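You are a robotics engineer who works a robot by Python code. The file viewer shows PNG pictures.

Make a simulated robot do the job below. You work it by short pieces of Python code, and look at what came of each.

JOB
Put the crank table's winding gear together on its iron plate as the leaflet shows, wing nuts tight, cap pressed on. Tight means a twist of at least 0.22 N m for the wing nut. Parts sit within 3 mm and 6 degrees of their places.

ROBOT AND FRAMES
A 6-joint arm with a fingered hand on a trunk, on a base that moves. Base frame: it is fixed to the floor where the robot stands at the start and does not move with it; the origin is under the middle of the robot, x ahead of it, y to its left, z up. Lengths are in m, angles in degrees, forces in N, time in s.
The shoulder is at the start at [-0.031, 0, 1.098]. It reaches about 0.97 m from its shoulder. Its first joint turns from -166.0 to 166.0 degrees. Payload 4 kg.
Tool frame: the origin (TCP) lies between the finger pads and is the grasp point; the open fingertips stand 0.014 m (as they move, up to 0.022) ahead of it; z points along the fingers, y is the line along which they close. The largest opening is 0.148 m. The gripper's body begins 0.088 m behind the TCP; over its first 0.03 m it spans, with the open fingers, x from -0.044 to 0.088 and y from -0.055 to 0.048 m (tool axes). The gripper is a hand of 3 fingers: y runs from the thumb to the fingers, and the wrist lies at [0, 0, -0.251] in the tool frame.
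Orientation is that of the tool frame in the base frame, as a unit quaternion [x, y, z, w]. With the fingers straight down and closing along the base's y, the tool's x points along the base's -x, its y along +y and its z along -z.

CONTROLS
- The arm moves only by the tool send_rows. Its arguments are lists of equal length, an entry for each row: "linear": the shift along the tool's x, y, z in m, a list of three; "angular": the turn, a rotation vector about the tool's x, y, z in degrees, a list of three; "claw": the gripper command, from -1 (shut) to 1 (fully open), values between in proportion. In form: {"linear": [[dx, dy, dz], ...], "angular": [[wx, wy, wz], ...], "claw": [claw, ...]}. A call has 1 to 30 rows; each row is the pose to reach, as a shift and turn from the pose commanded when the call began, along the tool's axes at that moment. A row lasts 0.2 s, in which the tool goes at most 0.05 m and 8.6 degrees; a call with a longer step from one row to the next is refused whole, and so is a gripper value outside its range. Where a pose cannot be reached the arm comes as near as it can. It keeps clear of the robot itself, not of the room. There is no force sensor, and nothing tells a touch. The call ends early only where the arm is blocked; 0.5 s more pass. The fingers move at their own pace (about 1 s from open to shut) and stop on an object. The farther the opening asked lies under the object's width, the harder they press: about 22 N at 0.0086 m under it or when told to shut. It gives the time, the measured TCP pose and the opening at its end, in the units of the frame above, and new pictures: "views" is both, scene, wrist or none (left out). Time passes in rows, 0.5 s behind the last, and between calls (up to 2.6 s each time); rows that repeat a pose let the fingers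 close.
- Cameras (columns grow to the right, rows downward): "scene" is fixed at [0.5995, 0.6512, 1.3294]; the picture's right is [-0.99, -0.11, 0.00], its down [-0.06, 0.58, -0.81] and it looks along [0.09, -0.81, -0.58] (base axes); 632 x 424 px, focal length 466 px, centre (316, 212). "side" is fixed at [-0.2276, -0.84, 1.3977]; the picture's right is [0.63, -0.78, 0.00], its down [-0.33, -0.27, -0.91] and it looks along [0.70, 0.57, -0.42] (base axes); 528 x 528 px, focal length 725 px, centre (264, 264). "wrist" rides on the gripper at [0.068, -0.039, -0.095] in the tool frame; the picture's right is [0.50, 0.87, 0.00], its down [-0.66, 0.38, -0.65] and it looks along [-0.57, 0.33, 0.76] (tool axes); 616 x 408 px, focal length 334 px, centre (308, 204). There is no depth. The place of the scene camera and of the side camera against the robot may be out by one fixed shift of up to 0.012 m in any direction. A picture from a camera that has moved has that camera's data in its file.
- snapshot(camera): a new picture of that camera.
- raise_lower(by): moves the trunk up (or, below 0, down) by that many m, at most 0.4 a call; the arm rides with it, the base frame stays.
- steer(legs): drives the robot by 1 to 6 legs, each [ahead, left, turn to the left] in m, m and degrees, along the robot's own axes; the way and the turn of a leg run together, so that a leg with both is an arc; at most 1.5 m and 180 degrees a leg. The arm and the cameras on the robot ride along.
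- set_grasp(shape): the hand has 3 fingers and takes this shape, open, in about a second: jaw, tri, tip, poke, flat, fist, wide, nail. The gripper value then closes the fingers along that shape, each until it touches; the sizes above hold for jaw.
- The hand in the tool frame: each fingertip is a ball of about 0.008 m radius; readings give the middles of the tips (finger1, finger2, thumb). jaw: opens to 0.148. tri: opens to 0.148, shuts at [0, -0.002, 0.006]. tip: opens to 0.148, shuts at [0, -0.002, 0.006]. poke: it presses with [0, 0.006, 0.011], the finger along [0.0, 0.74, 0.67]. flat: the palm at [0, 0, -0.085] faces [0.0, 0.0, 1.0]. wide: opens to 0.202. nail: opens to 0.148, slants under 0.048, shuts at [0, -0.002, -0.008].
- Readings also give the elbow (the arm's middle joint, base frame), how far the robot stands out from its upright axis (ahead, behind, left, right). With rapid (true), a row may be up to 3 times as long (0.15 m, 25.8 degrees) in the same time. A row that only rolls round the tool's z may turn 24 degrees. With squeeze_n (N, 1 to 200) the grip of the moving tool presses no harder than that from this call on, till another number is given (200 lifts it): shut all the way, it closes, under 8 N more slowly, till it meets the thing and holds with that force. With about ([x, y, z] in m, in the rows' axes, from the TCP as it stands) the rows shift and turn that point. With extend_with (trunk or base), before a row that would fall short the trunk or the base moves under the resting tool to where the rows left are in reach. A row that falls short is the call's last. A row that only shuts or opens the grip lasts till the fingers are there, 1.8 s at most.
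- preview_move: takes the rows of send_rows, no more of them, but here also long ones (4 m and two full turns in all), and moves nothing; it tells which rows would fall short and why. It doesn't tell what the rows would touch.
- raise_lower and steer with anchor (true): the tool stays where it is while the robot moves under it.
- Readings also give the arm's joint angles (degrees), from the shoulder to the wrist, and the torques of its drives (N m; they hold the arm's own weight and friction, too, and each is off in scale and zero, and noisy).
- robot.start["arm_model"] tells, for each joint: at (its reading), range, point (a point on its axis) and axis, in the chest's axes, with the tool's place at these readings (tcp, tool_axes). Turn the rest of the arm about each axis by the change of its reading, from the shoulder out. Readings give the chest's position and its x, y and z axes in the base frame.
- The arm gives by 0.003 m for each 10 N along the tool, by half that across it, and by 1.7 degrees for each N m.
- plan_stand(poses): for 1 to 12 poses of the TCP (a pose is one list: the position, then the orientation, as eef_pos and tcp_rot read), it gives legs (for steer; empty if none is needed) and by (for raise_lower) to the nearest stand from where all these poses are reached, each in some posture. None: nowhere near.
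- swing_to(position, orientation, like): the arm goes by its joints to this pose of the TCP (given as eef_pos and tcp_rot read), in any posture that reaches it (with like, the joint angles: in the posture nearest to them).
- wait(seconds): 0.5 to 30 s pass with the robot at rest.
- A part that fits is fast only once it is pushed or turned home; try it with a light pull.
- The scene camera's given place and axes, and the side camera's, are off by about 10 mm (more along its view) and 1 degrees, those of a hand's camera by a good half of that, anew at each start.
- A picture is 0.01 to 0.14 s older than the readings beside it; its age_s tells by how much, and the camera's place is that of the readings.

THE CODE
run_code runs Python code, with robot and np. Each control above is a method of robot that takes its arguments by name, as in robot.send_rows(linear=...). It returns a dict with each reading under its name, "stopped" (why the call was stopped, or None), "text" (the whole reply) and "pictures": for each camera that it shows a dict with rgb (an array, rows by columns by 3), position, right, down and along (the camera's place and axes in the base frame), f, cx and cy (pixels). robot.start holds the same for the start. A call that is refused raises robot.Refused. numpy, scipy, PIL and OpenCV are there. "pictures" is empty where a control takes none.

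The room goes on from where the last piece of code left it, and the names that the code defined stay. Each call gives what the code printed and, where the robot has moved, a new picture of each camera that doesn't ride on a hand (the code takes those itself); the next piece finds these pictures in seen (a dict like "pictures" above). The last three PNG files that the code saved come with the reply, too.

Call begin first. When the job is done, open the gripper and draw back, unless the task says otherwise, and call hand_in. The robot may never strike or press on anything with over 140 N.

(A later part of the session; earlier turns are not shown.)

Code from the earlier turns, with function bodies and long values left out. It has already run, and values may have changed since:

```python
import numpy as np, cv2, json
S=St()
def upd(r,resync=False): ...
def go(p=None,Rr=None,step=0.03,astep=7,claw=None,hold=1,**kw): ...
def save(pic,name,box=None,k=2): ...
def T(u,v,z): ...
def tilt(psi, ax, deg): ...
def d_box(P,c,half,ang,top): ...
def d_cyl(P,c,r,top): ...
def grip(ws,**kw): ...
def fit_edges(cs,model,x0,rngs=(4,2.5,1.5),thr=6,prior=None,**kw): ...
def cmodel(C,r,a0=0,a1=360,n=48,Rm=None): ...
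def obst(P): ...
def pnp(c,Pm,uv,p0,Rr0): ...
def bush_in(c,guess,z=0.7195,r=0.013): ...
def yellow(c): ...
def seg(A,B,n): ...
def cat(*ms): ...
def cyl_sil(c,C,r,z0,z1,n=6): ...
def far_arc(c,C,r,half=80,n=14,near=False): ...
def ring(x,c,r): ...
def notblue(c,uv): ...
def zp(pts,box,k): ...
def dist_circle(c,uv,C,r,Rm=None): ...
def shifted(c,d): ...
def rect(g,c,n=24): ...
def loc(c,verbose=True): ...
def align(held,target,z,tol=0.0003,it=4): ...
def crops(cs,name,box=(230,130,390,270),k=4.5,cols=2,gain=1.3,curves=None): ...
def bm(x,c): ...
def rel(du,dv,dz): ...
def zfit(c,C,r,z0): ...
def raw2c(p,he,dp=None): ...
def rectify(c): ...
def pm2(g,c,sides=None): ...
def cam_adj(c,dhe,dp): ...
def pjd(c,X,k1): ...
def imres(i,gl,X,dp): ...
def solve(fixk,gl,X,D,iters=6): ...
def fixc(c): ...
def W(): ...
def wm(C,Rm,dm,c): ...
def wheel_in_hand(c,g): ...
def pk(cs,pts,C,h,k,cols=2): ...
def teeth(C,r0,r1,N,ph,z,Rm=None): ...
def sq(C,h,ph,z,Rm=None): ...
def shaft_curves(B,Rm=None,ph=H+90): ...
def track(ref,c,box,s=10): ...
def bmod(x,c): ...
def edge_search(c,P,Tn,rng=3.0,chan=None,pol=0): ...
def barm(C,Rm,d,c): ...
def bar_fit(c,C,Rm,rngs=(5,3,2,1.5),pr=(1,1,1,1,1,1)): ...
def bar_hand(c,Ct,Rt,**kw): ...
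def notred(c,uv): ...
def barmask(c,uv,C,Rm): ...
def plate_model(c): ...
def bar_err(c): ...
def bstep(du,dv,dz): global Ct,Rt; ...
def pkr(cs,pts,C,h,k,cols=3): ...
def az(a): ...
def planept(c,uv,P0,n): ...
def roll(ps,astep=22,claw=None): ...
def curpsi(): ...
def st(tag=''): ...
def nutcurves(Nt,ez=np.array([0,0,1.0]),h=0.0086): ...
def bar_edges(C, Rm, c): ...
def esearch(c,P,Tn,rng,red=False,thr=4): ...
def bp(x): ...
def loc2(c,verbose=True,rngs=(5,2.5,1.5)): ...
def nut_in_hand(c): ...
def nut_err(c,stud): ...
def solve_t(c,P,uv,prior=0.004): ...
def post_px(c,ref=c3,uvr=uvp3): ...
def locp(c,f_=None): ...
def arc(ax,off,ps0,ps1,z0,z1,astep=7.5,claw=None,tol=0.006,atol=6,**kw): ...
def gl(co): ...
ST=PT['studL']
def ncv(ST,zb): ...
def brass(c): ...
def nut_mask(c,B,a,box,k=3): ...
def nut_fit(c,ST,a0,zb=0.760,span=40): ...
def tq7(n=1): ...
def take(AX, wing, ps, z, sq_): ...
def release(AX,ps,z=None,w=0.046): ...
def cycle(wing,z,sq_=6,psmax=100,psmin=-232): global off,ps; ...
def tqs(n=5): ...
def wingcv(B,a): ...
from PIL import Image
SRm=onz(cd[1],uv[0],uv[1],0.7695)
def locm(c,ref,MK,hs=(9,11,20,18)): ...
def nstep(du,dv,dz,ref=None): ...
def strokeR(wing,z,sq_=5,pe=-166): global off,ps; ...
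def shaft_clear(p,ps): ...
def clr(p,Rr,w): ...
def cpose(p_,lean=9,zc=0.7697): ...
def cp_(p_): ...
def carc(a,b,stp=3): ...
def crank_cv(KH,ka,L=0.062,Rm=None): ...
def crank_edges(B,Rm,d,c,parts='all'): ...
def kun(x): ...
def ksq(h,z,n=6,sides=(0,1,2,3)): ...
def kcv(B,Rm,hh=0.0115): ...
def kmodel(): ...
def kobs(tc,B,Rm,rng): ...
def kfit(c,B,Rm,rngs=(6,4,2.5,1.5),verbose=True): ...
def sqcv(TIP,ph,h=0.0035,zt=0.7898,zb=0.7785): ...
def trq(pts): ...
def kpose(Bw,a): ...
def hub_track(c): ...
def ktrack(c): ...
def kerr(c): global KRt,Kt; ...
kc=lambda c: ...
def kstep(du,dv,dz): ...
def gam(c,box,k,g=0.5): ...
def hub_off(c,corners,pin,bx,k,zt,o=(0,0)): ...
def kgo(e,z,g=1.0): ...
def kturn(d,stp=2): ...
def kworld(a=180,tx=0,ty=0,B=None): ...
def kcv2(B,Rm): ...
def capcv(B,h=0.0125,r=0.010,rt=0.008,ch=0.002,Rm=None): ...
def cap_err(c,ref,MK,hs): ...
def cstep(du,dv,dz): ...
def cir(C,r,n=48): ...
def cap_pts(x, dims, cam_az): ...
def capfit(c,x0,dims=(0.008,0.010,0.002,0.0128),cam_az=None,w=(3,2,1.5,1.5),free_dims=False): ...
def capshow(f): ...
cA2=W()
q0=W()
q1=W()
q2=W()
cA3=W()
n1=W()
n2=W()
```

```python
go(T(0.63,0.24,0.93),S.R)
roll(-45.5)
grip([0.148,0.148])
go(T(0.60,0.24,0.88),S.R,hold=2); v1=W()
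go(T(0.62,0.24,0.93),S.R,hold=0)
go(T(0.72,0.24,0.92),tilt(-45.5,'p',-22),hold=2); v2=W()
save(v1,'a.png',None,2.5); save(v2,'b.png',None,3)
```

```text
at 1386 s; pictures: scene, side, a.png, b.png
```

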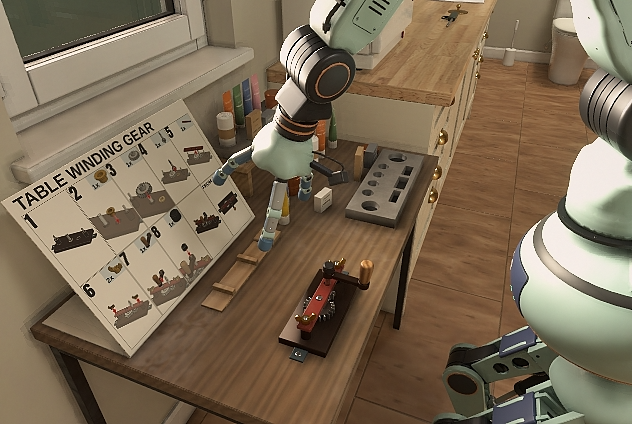

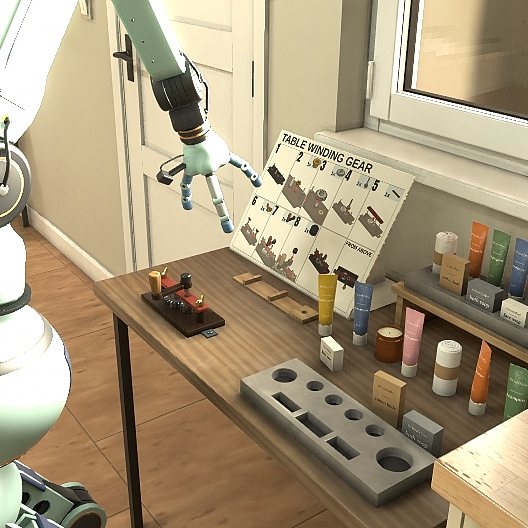

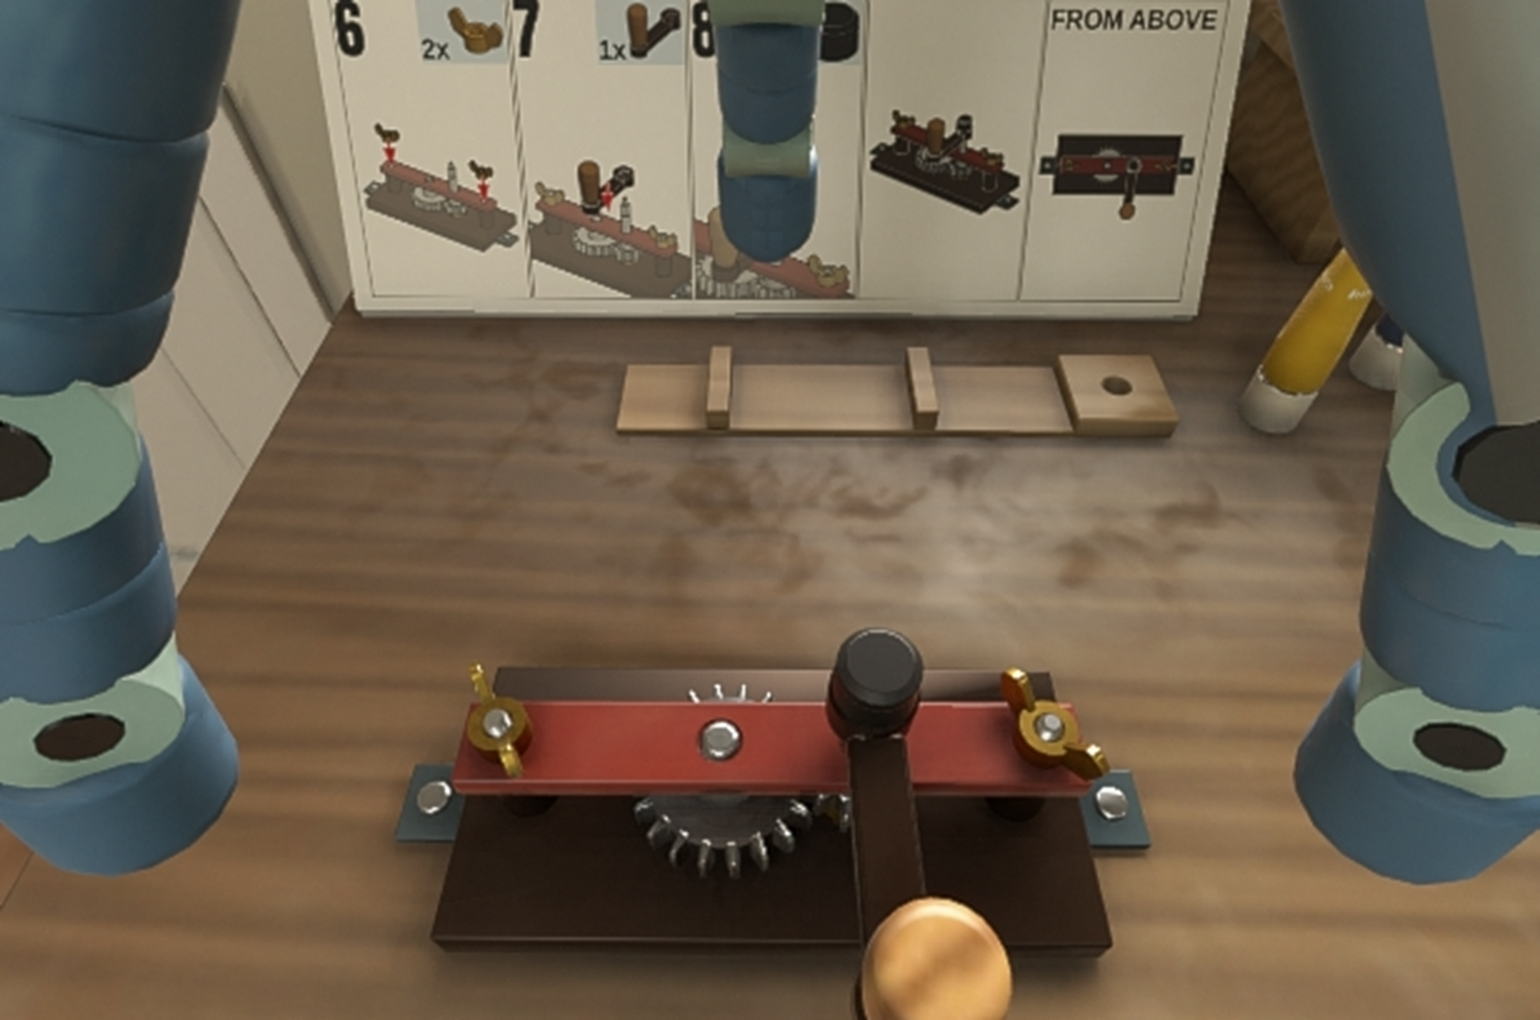

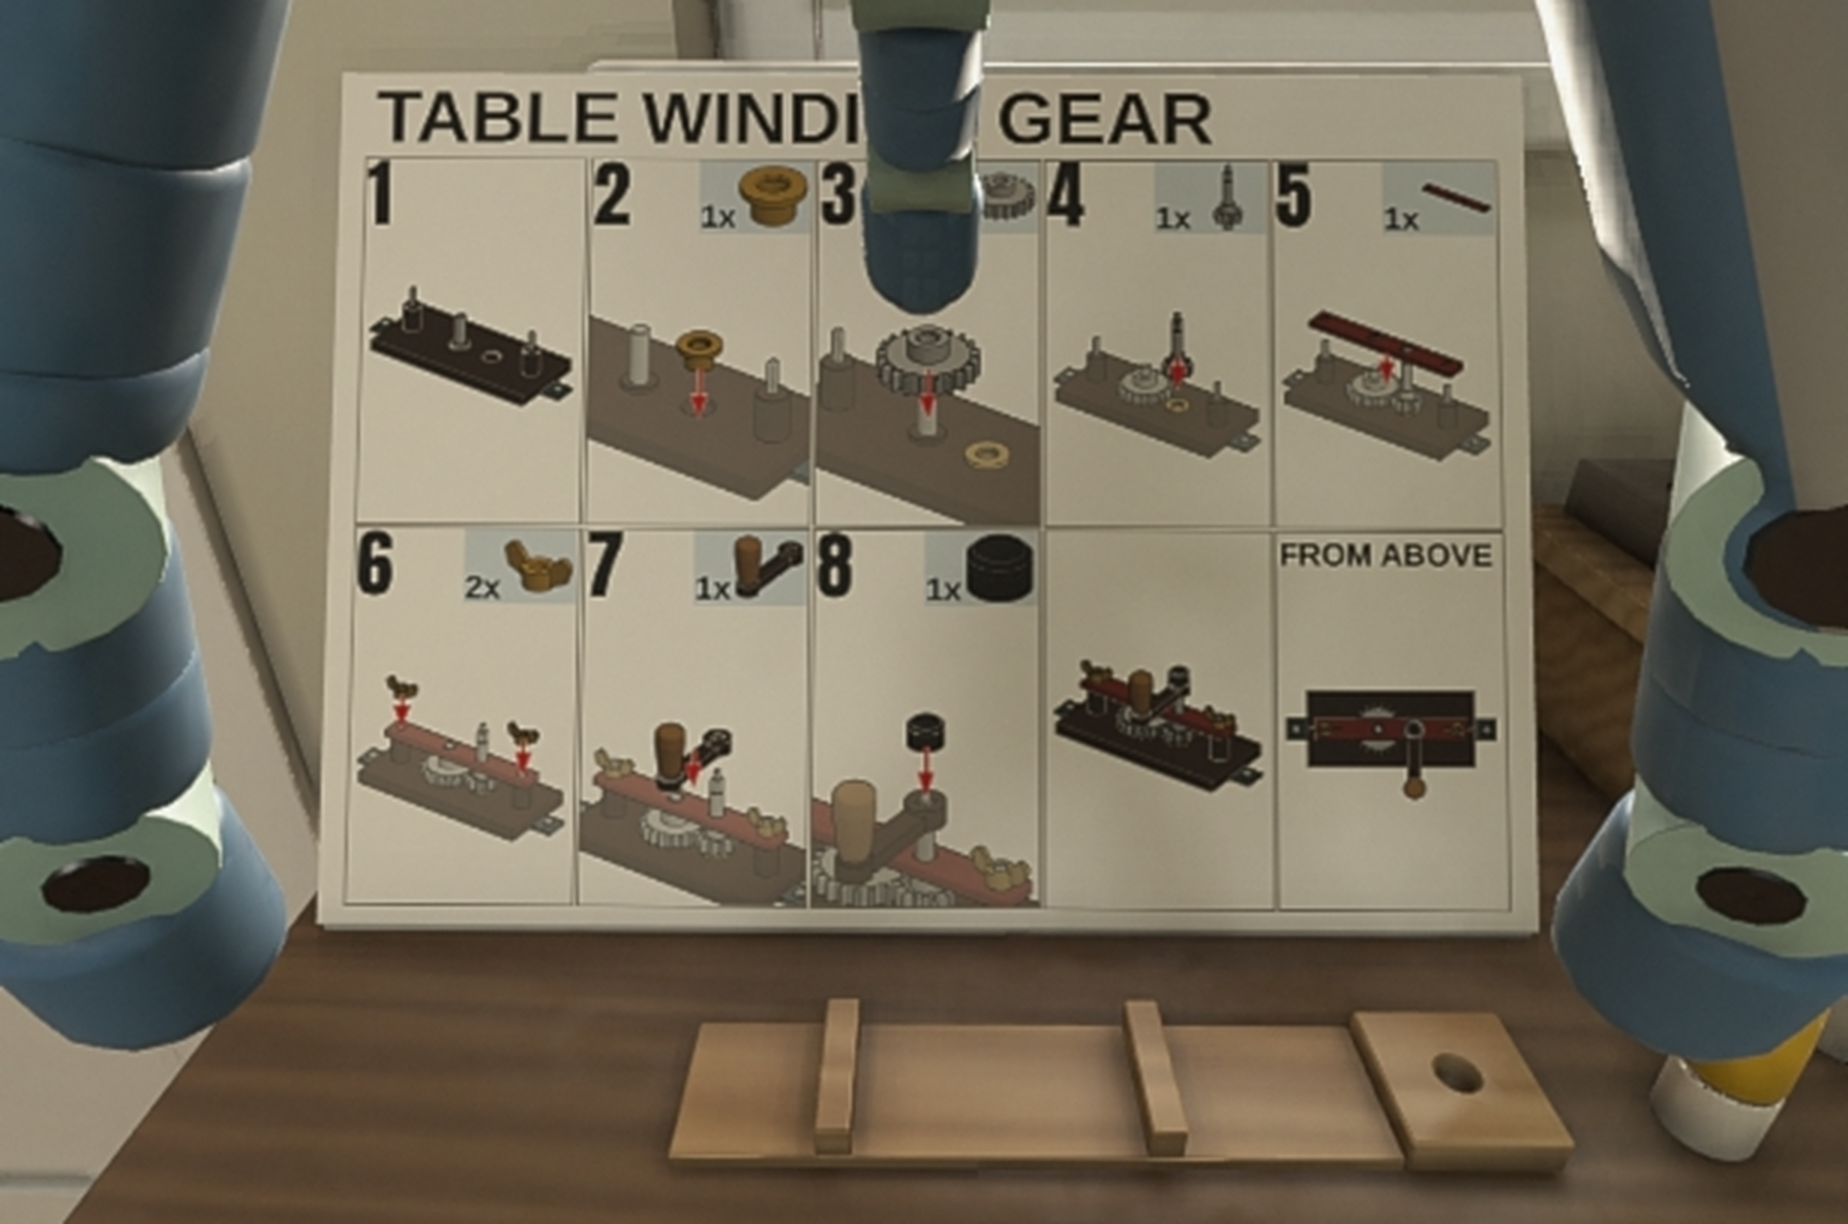

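```python
go(T(0.60,0.24,0.98),-45.5)
go(T(0.50,0.26,1.03),-45.5,hold=2); st()
upd(robot.wait(seconds=3))
rows=[]
for k,box,kk in (('side',(120,190,528,510),2.2),('scene',(180,50,460,380),2.6)):
    a=robot.start['pictures'][k]['rgb']; b=robot.snapshot(camera=k)['pictures'][k]['rgb']
    im=np.hstack([x[box[1]:box[3],box[0]:box[2]] for x in (a,b)])
    Image.fromarray(im).resize((int(im.shape[1]*kk),int(im.shape[0]*kk)),Image.BICUBIC).save('cmp_'+k+'.png')
```

```text
cmd [0.5  0.26 1.03] eef [0.4993 0.2564 1.0295] op 0.147 r [81.1 82.5 82.1] z [5.3 5.9 5.2] tq [-0.49, -5.9, 1.75, -5.46, -0.02, -0.05, 0.18]
at 1392 s; pictures: scene, side, cmp_side.png, cmp_scene.png
```

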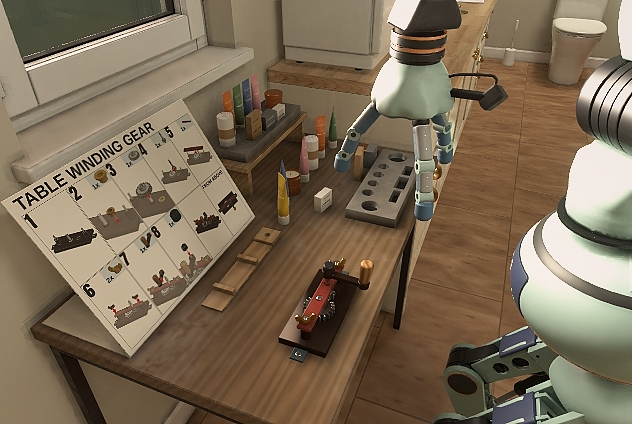

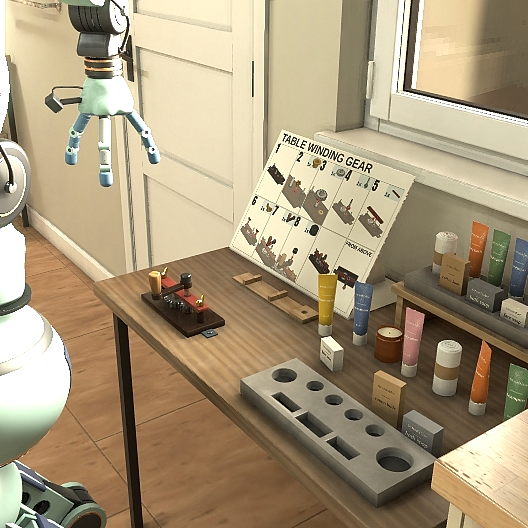

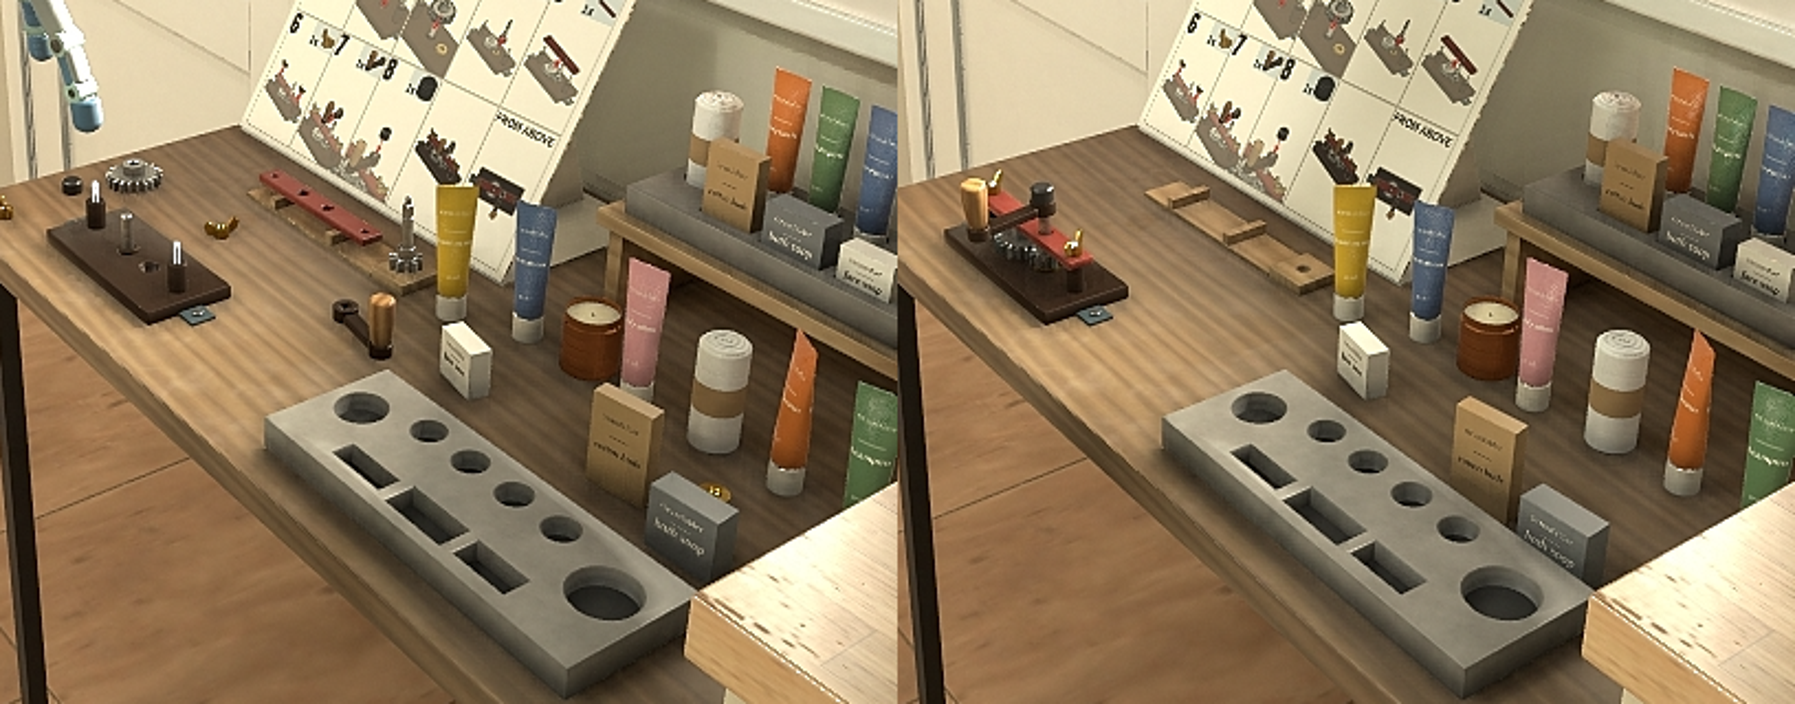

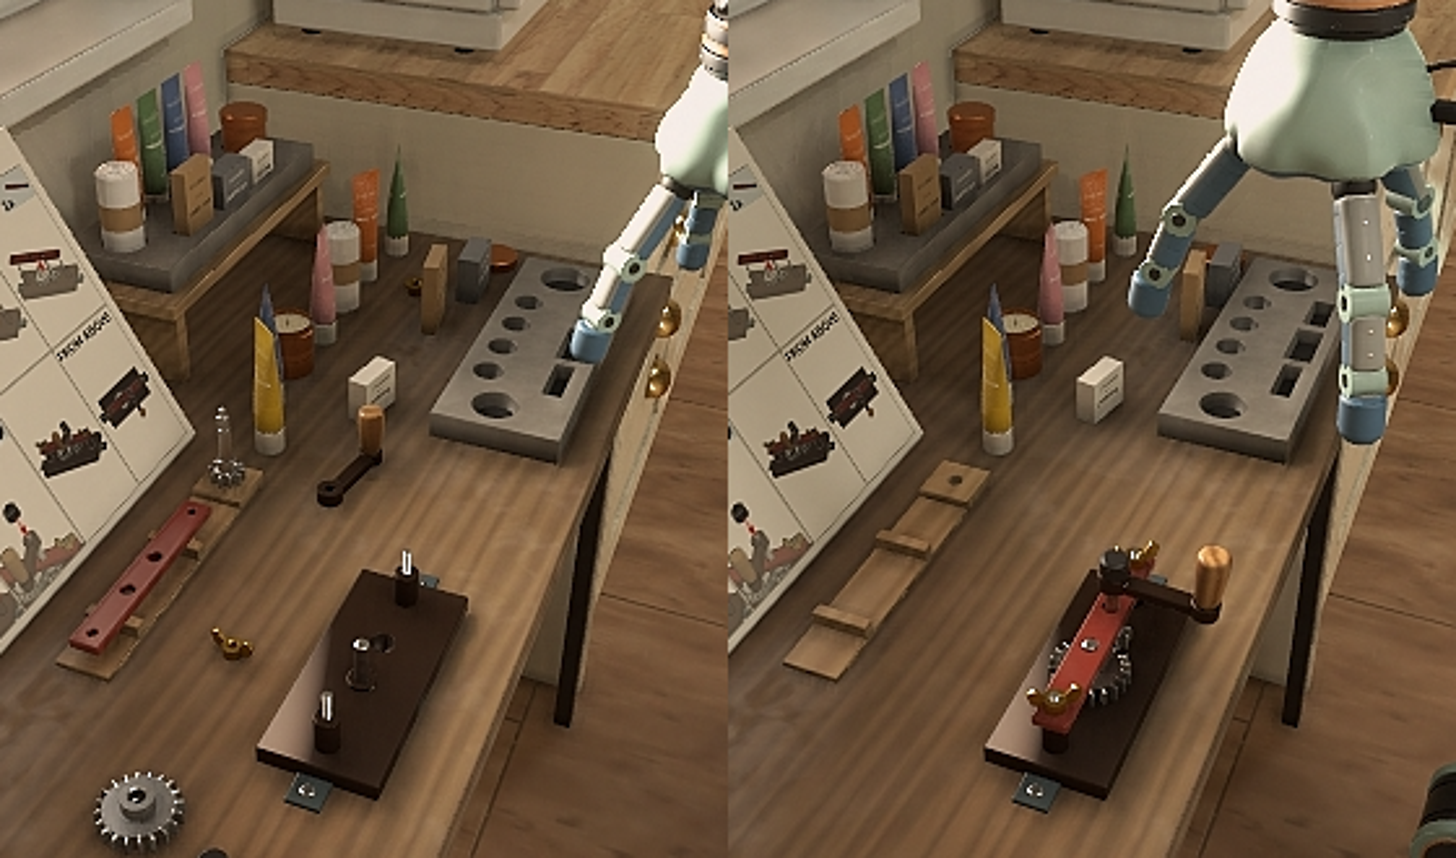

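```python
a=robot.start['pictures']['scene']['rgb']; b=robot.snapshot(camera='scene')['pictures']['scene']['rgb']
box=(335,125,405,190)
im=np.hstack([(255*(x[box[1]:box[3],box[0]:box[2]]/255.)**0.6).astype(np.uint8) for x in (a,b)])
Image.fromarray(im).resize((im.shape[1]*11,im.shape[0]*11),Image.BICUBIC).save('z.png')
```

```text
at 1392 s; pictures: z.png
```

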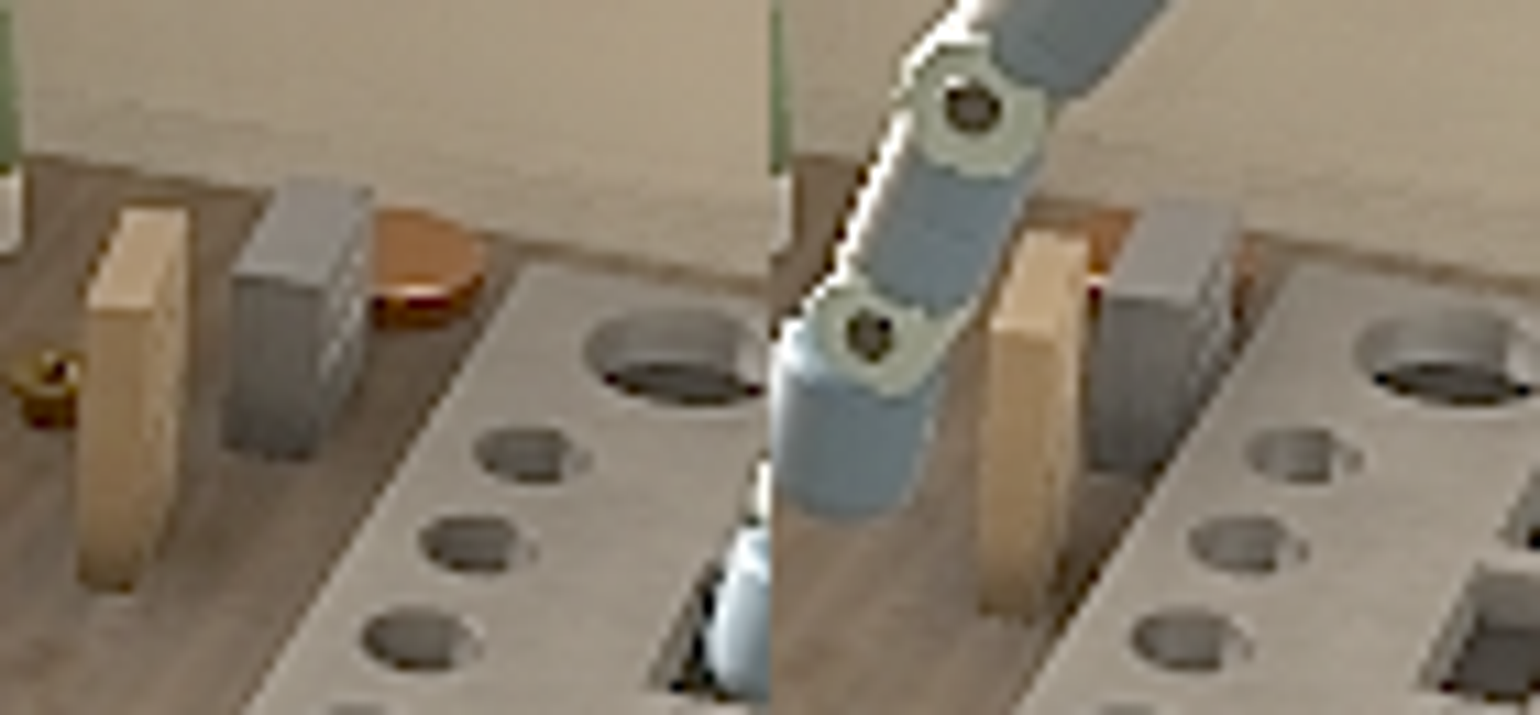

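Request:
hand_in()

```text
Handed in.
```

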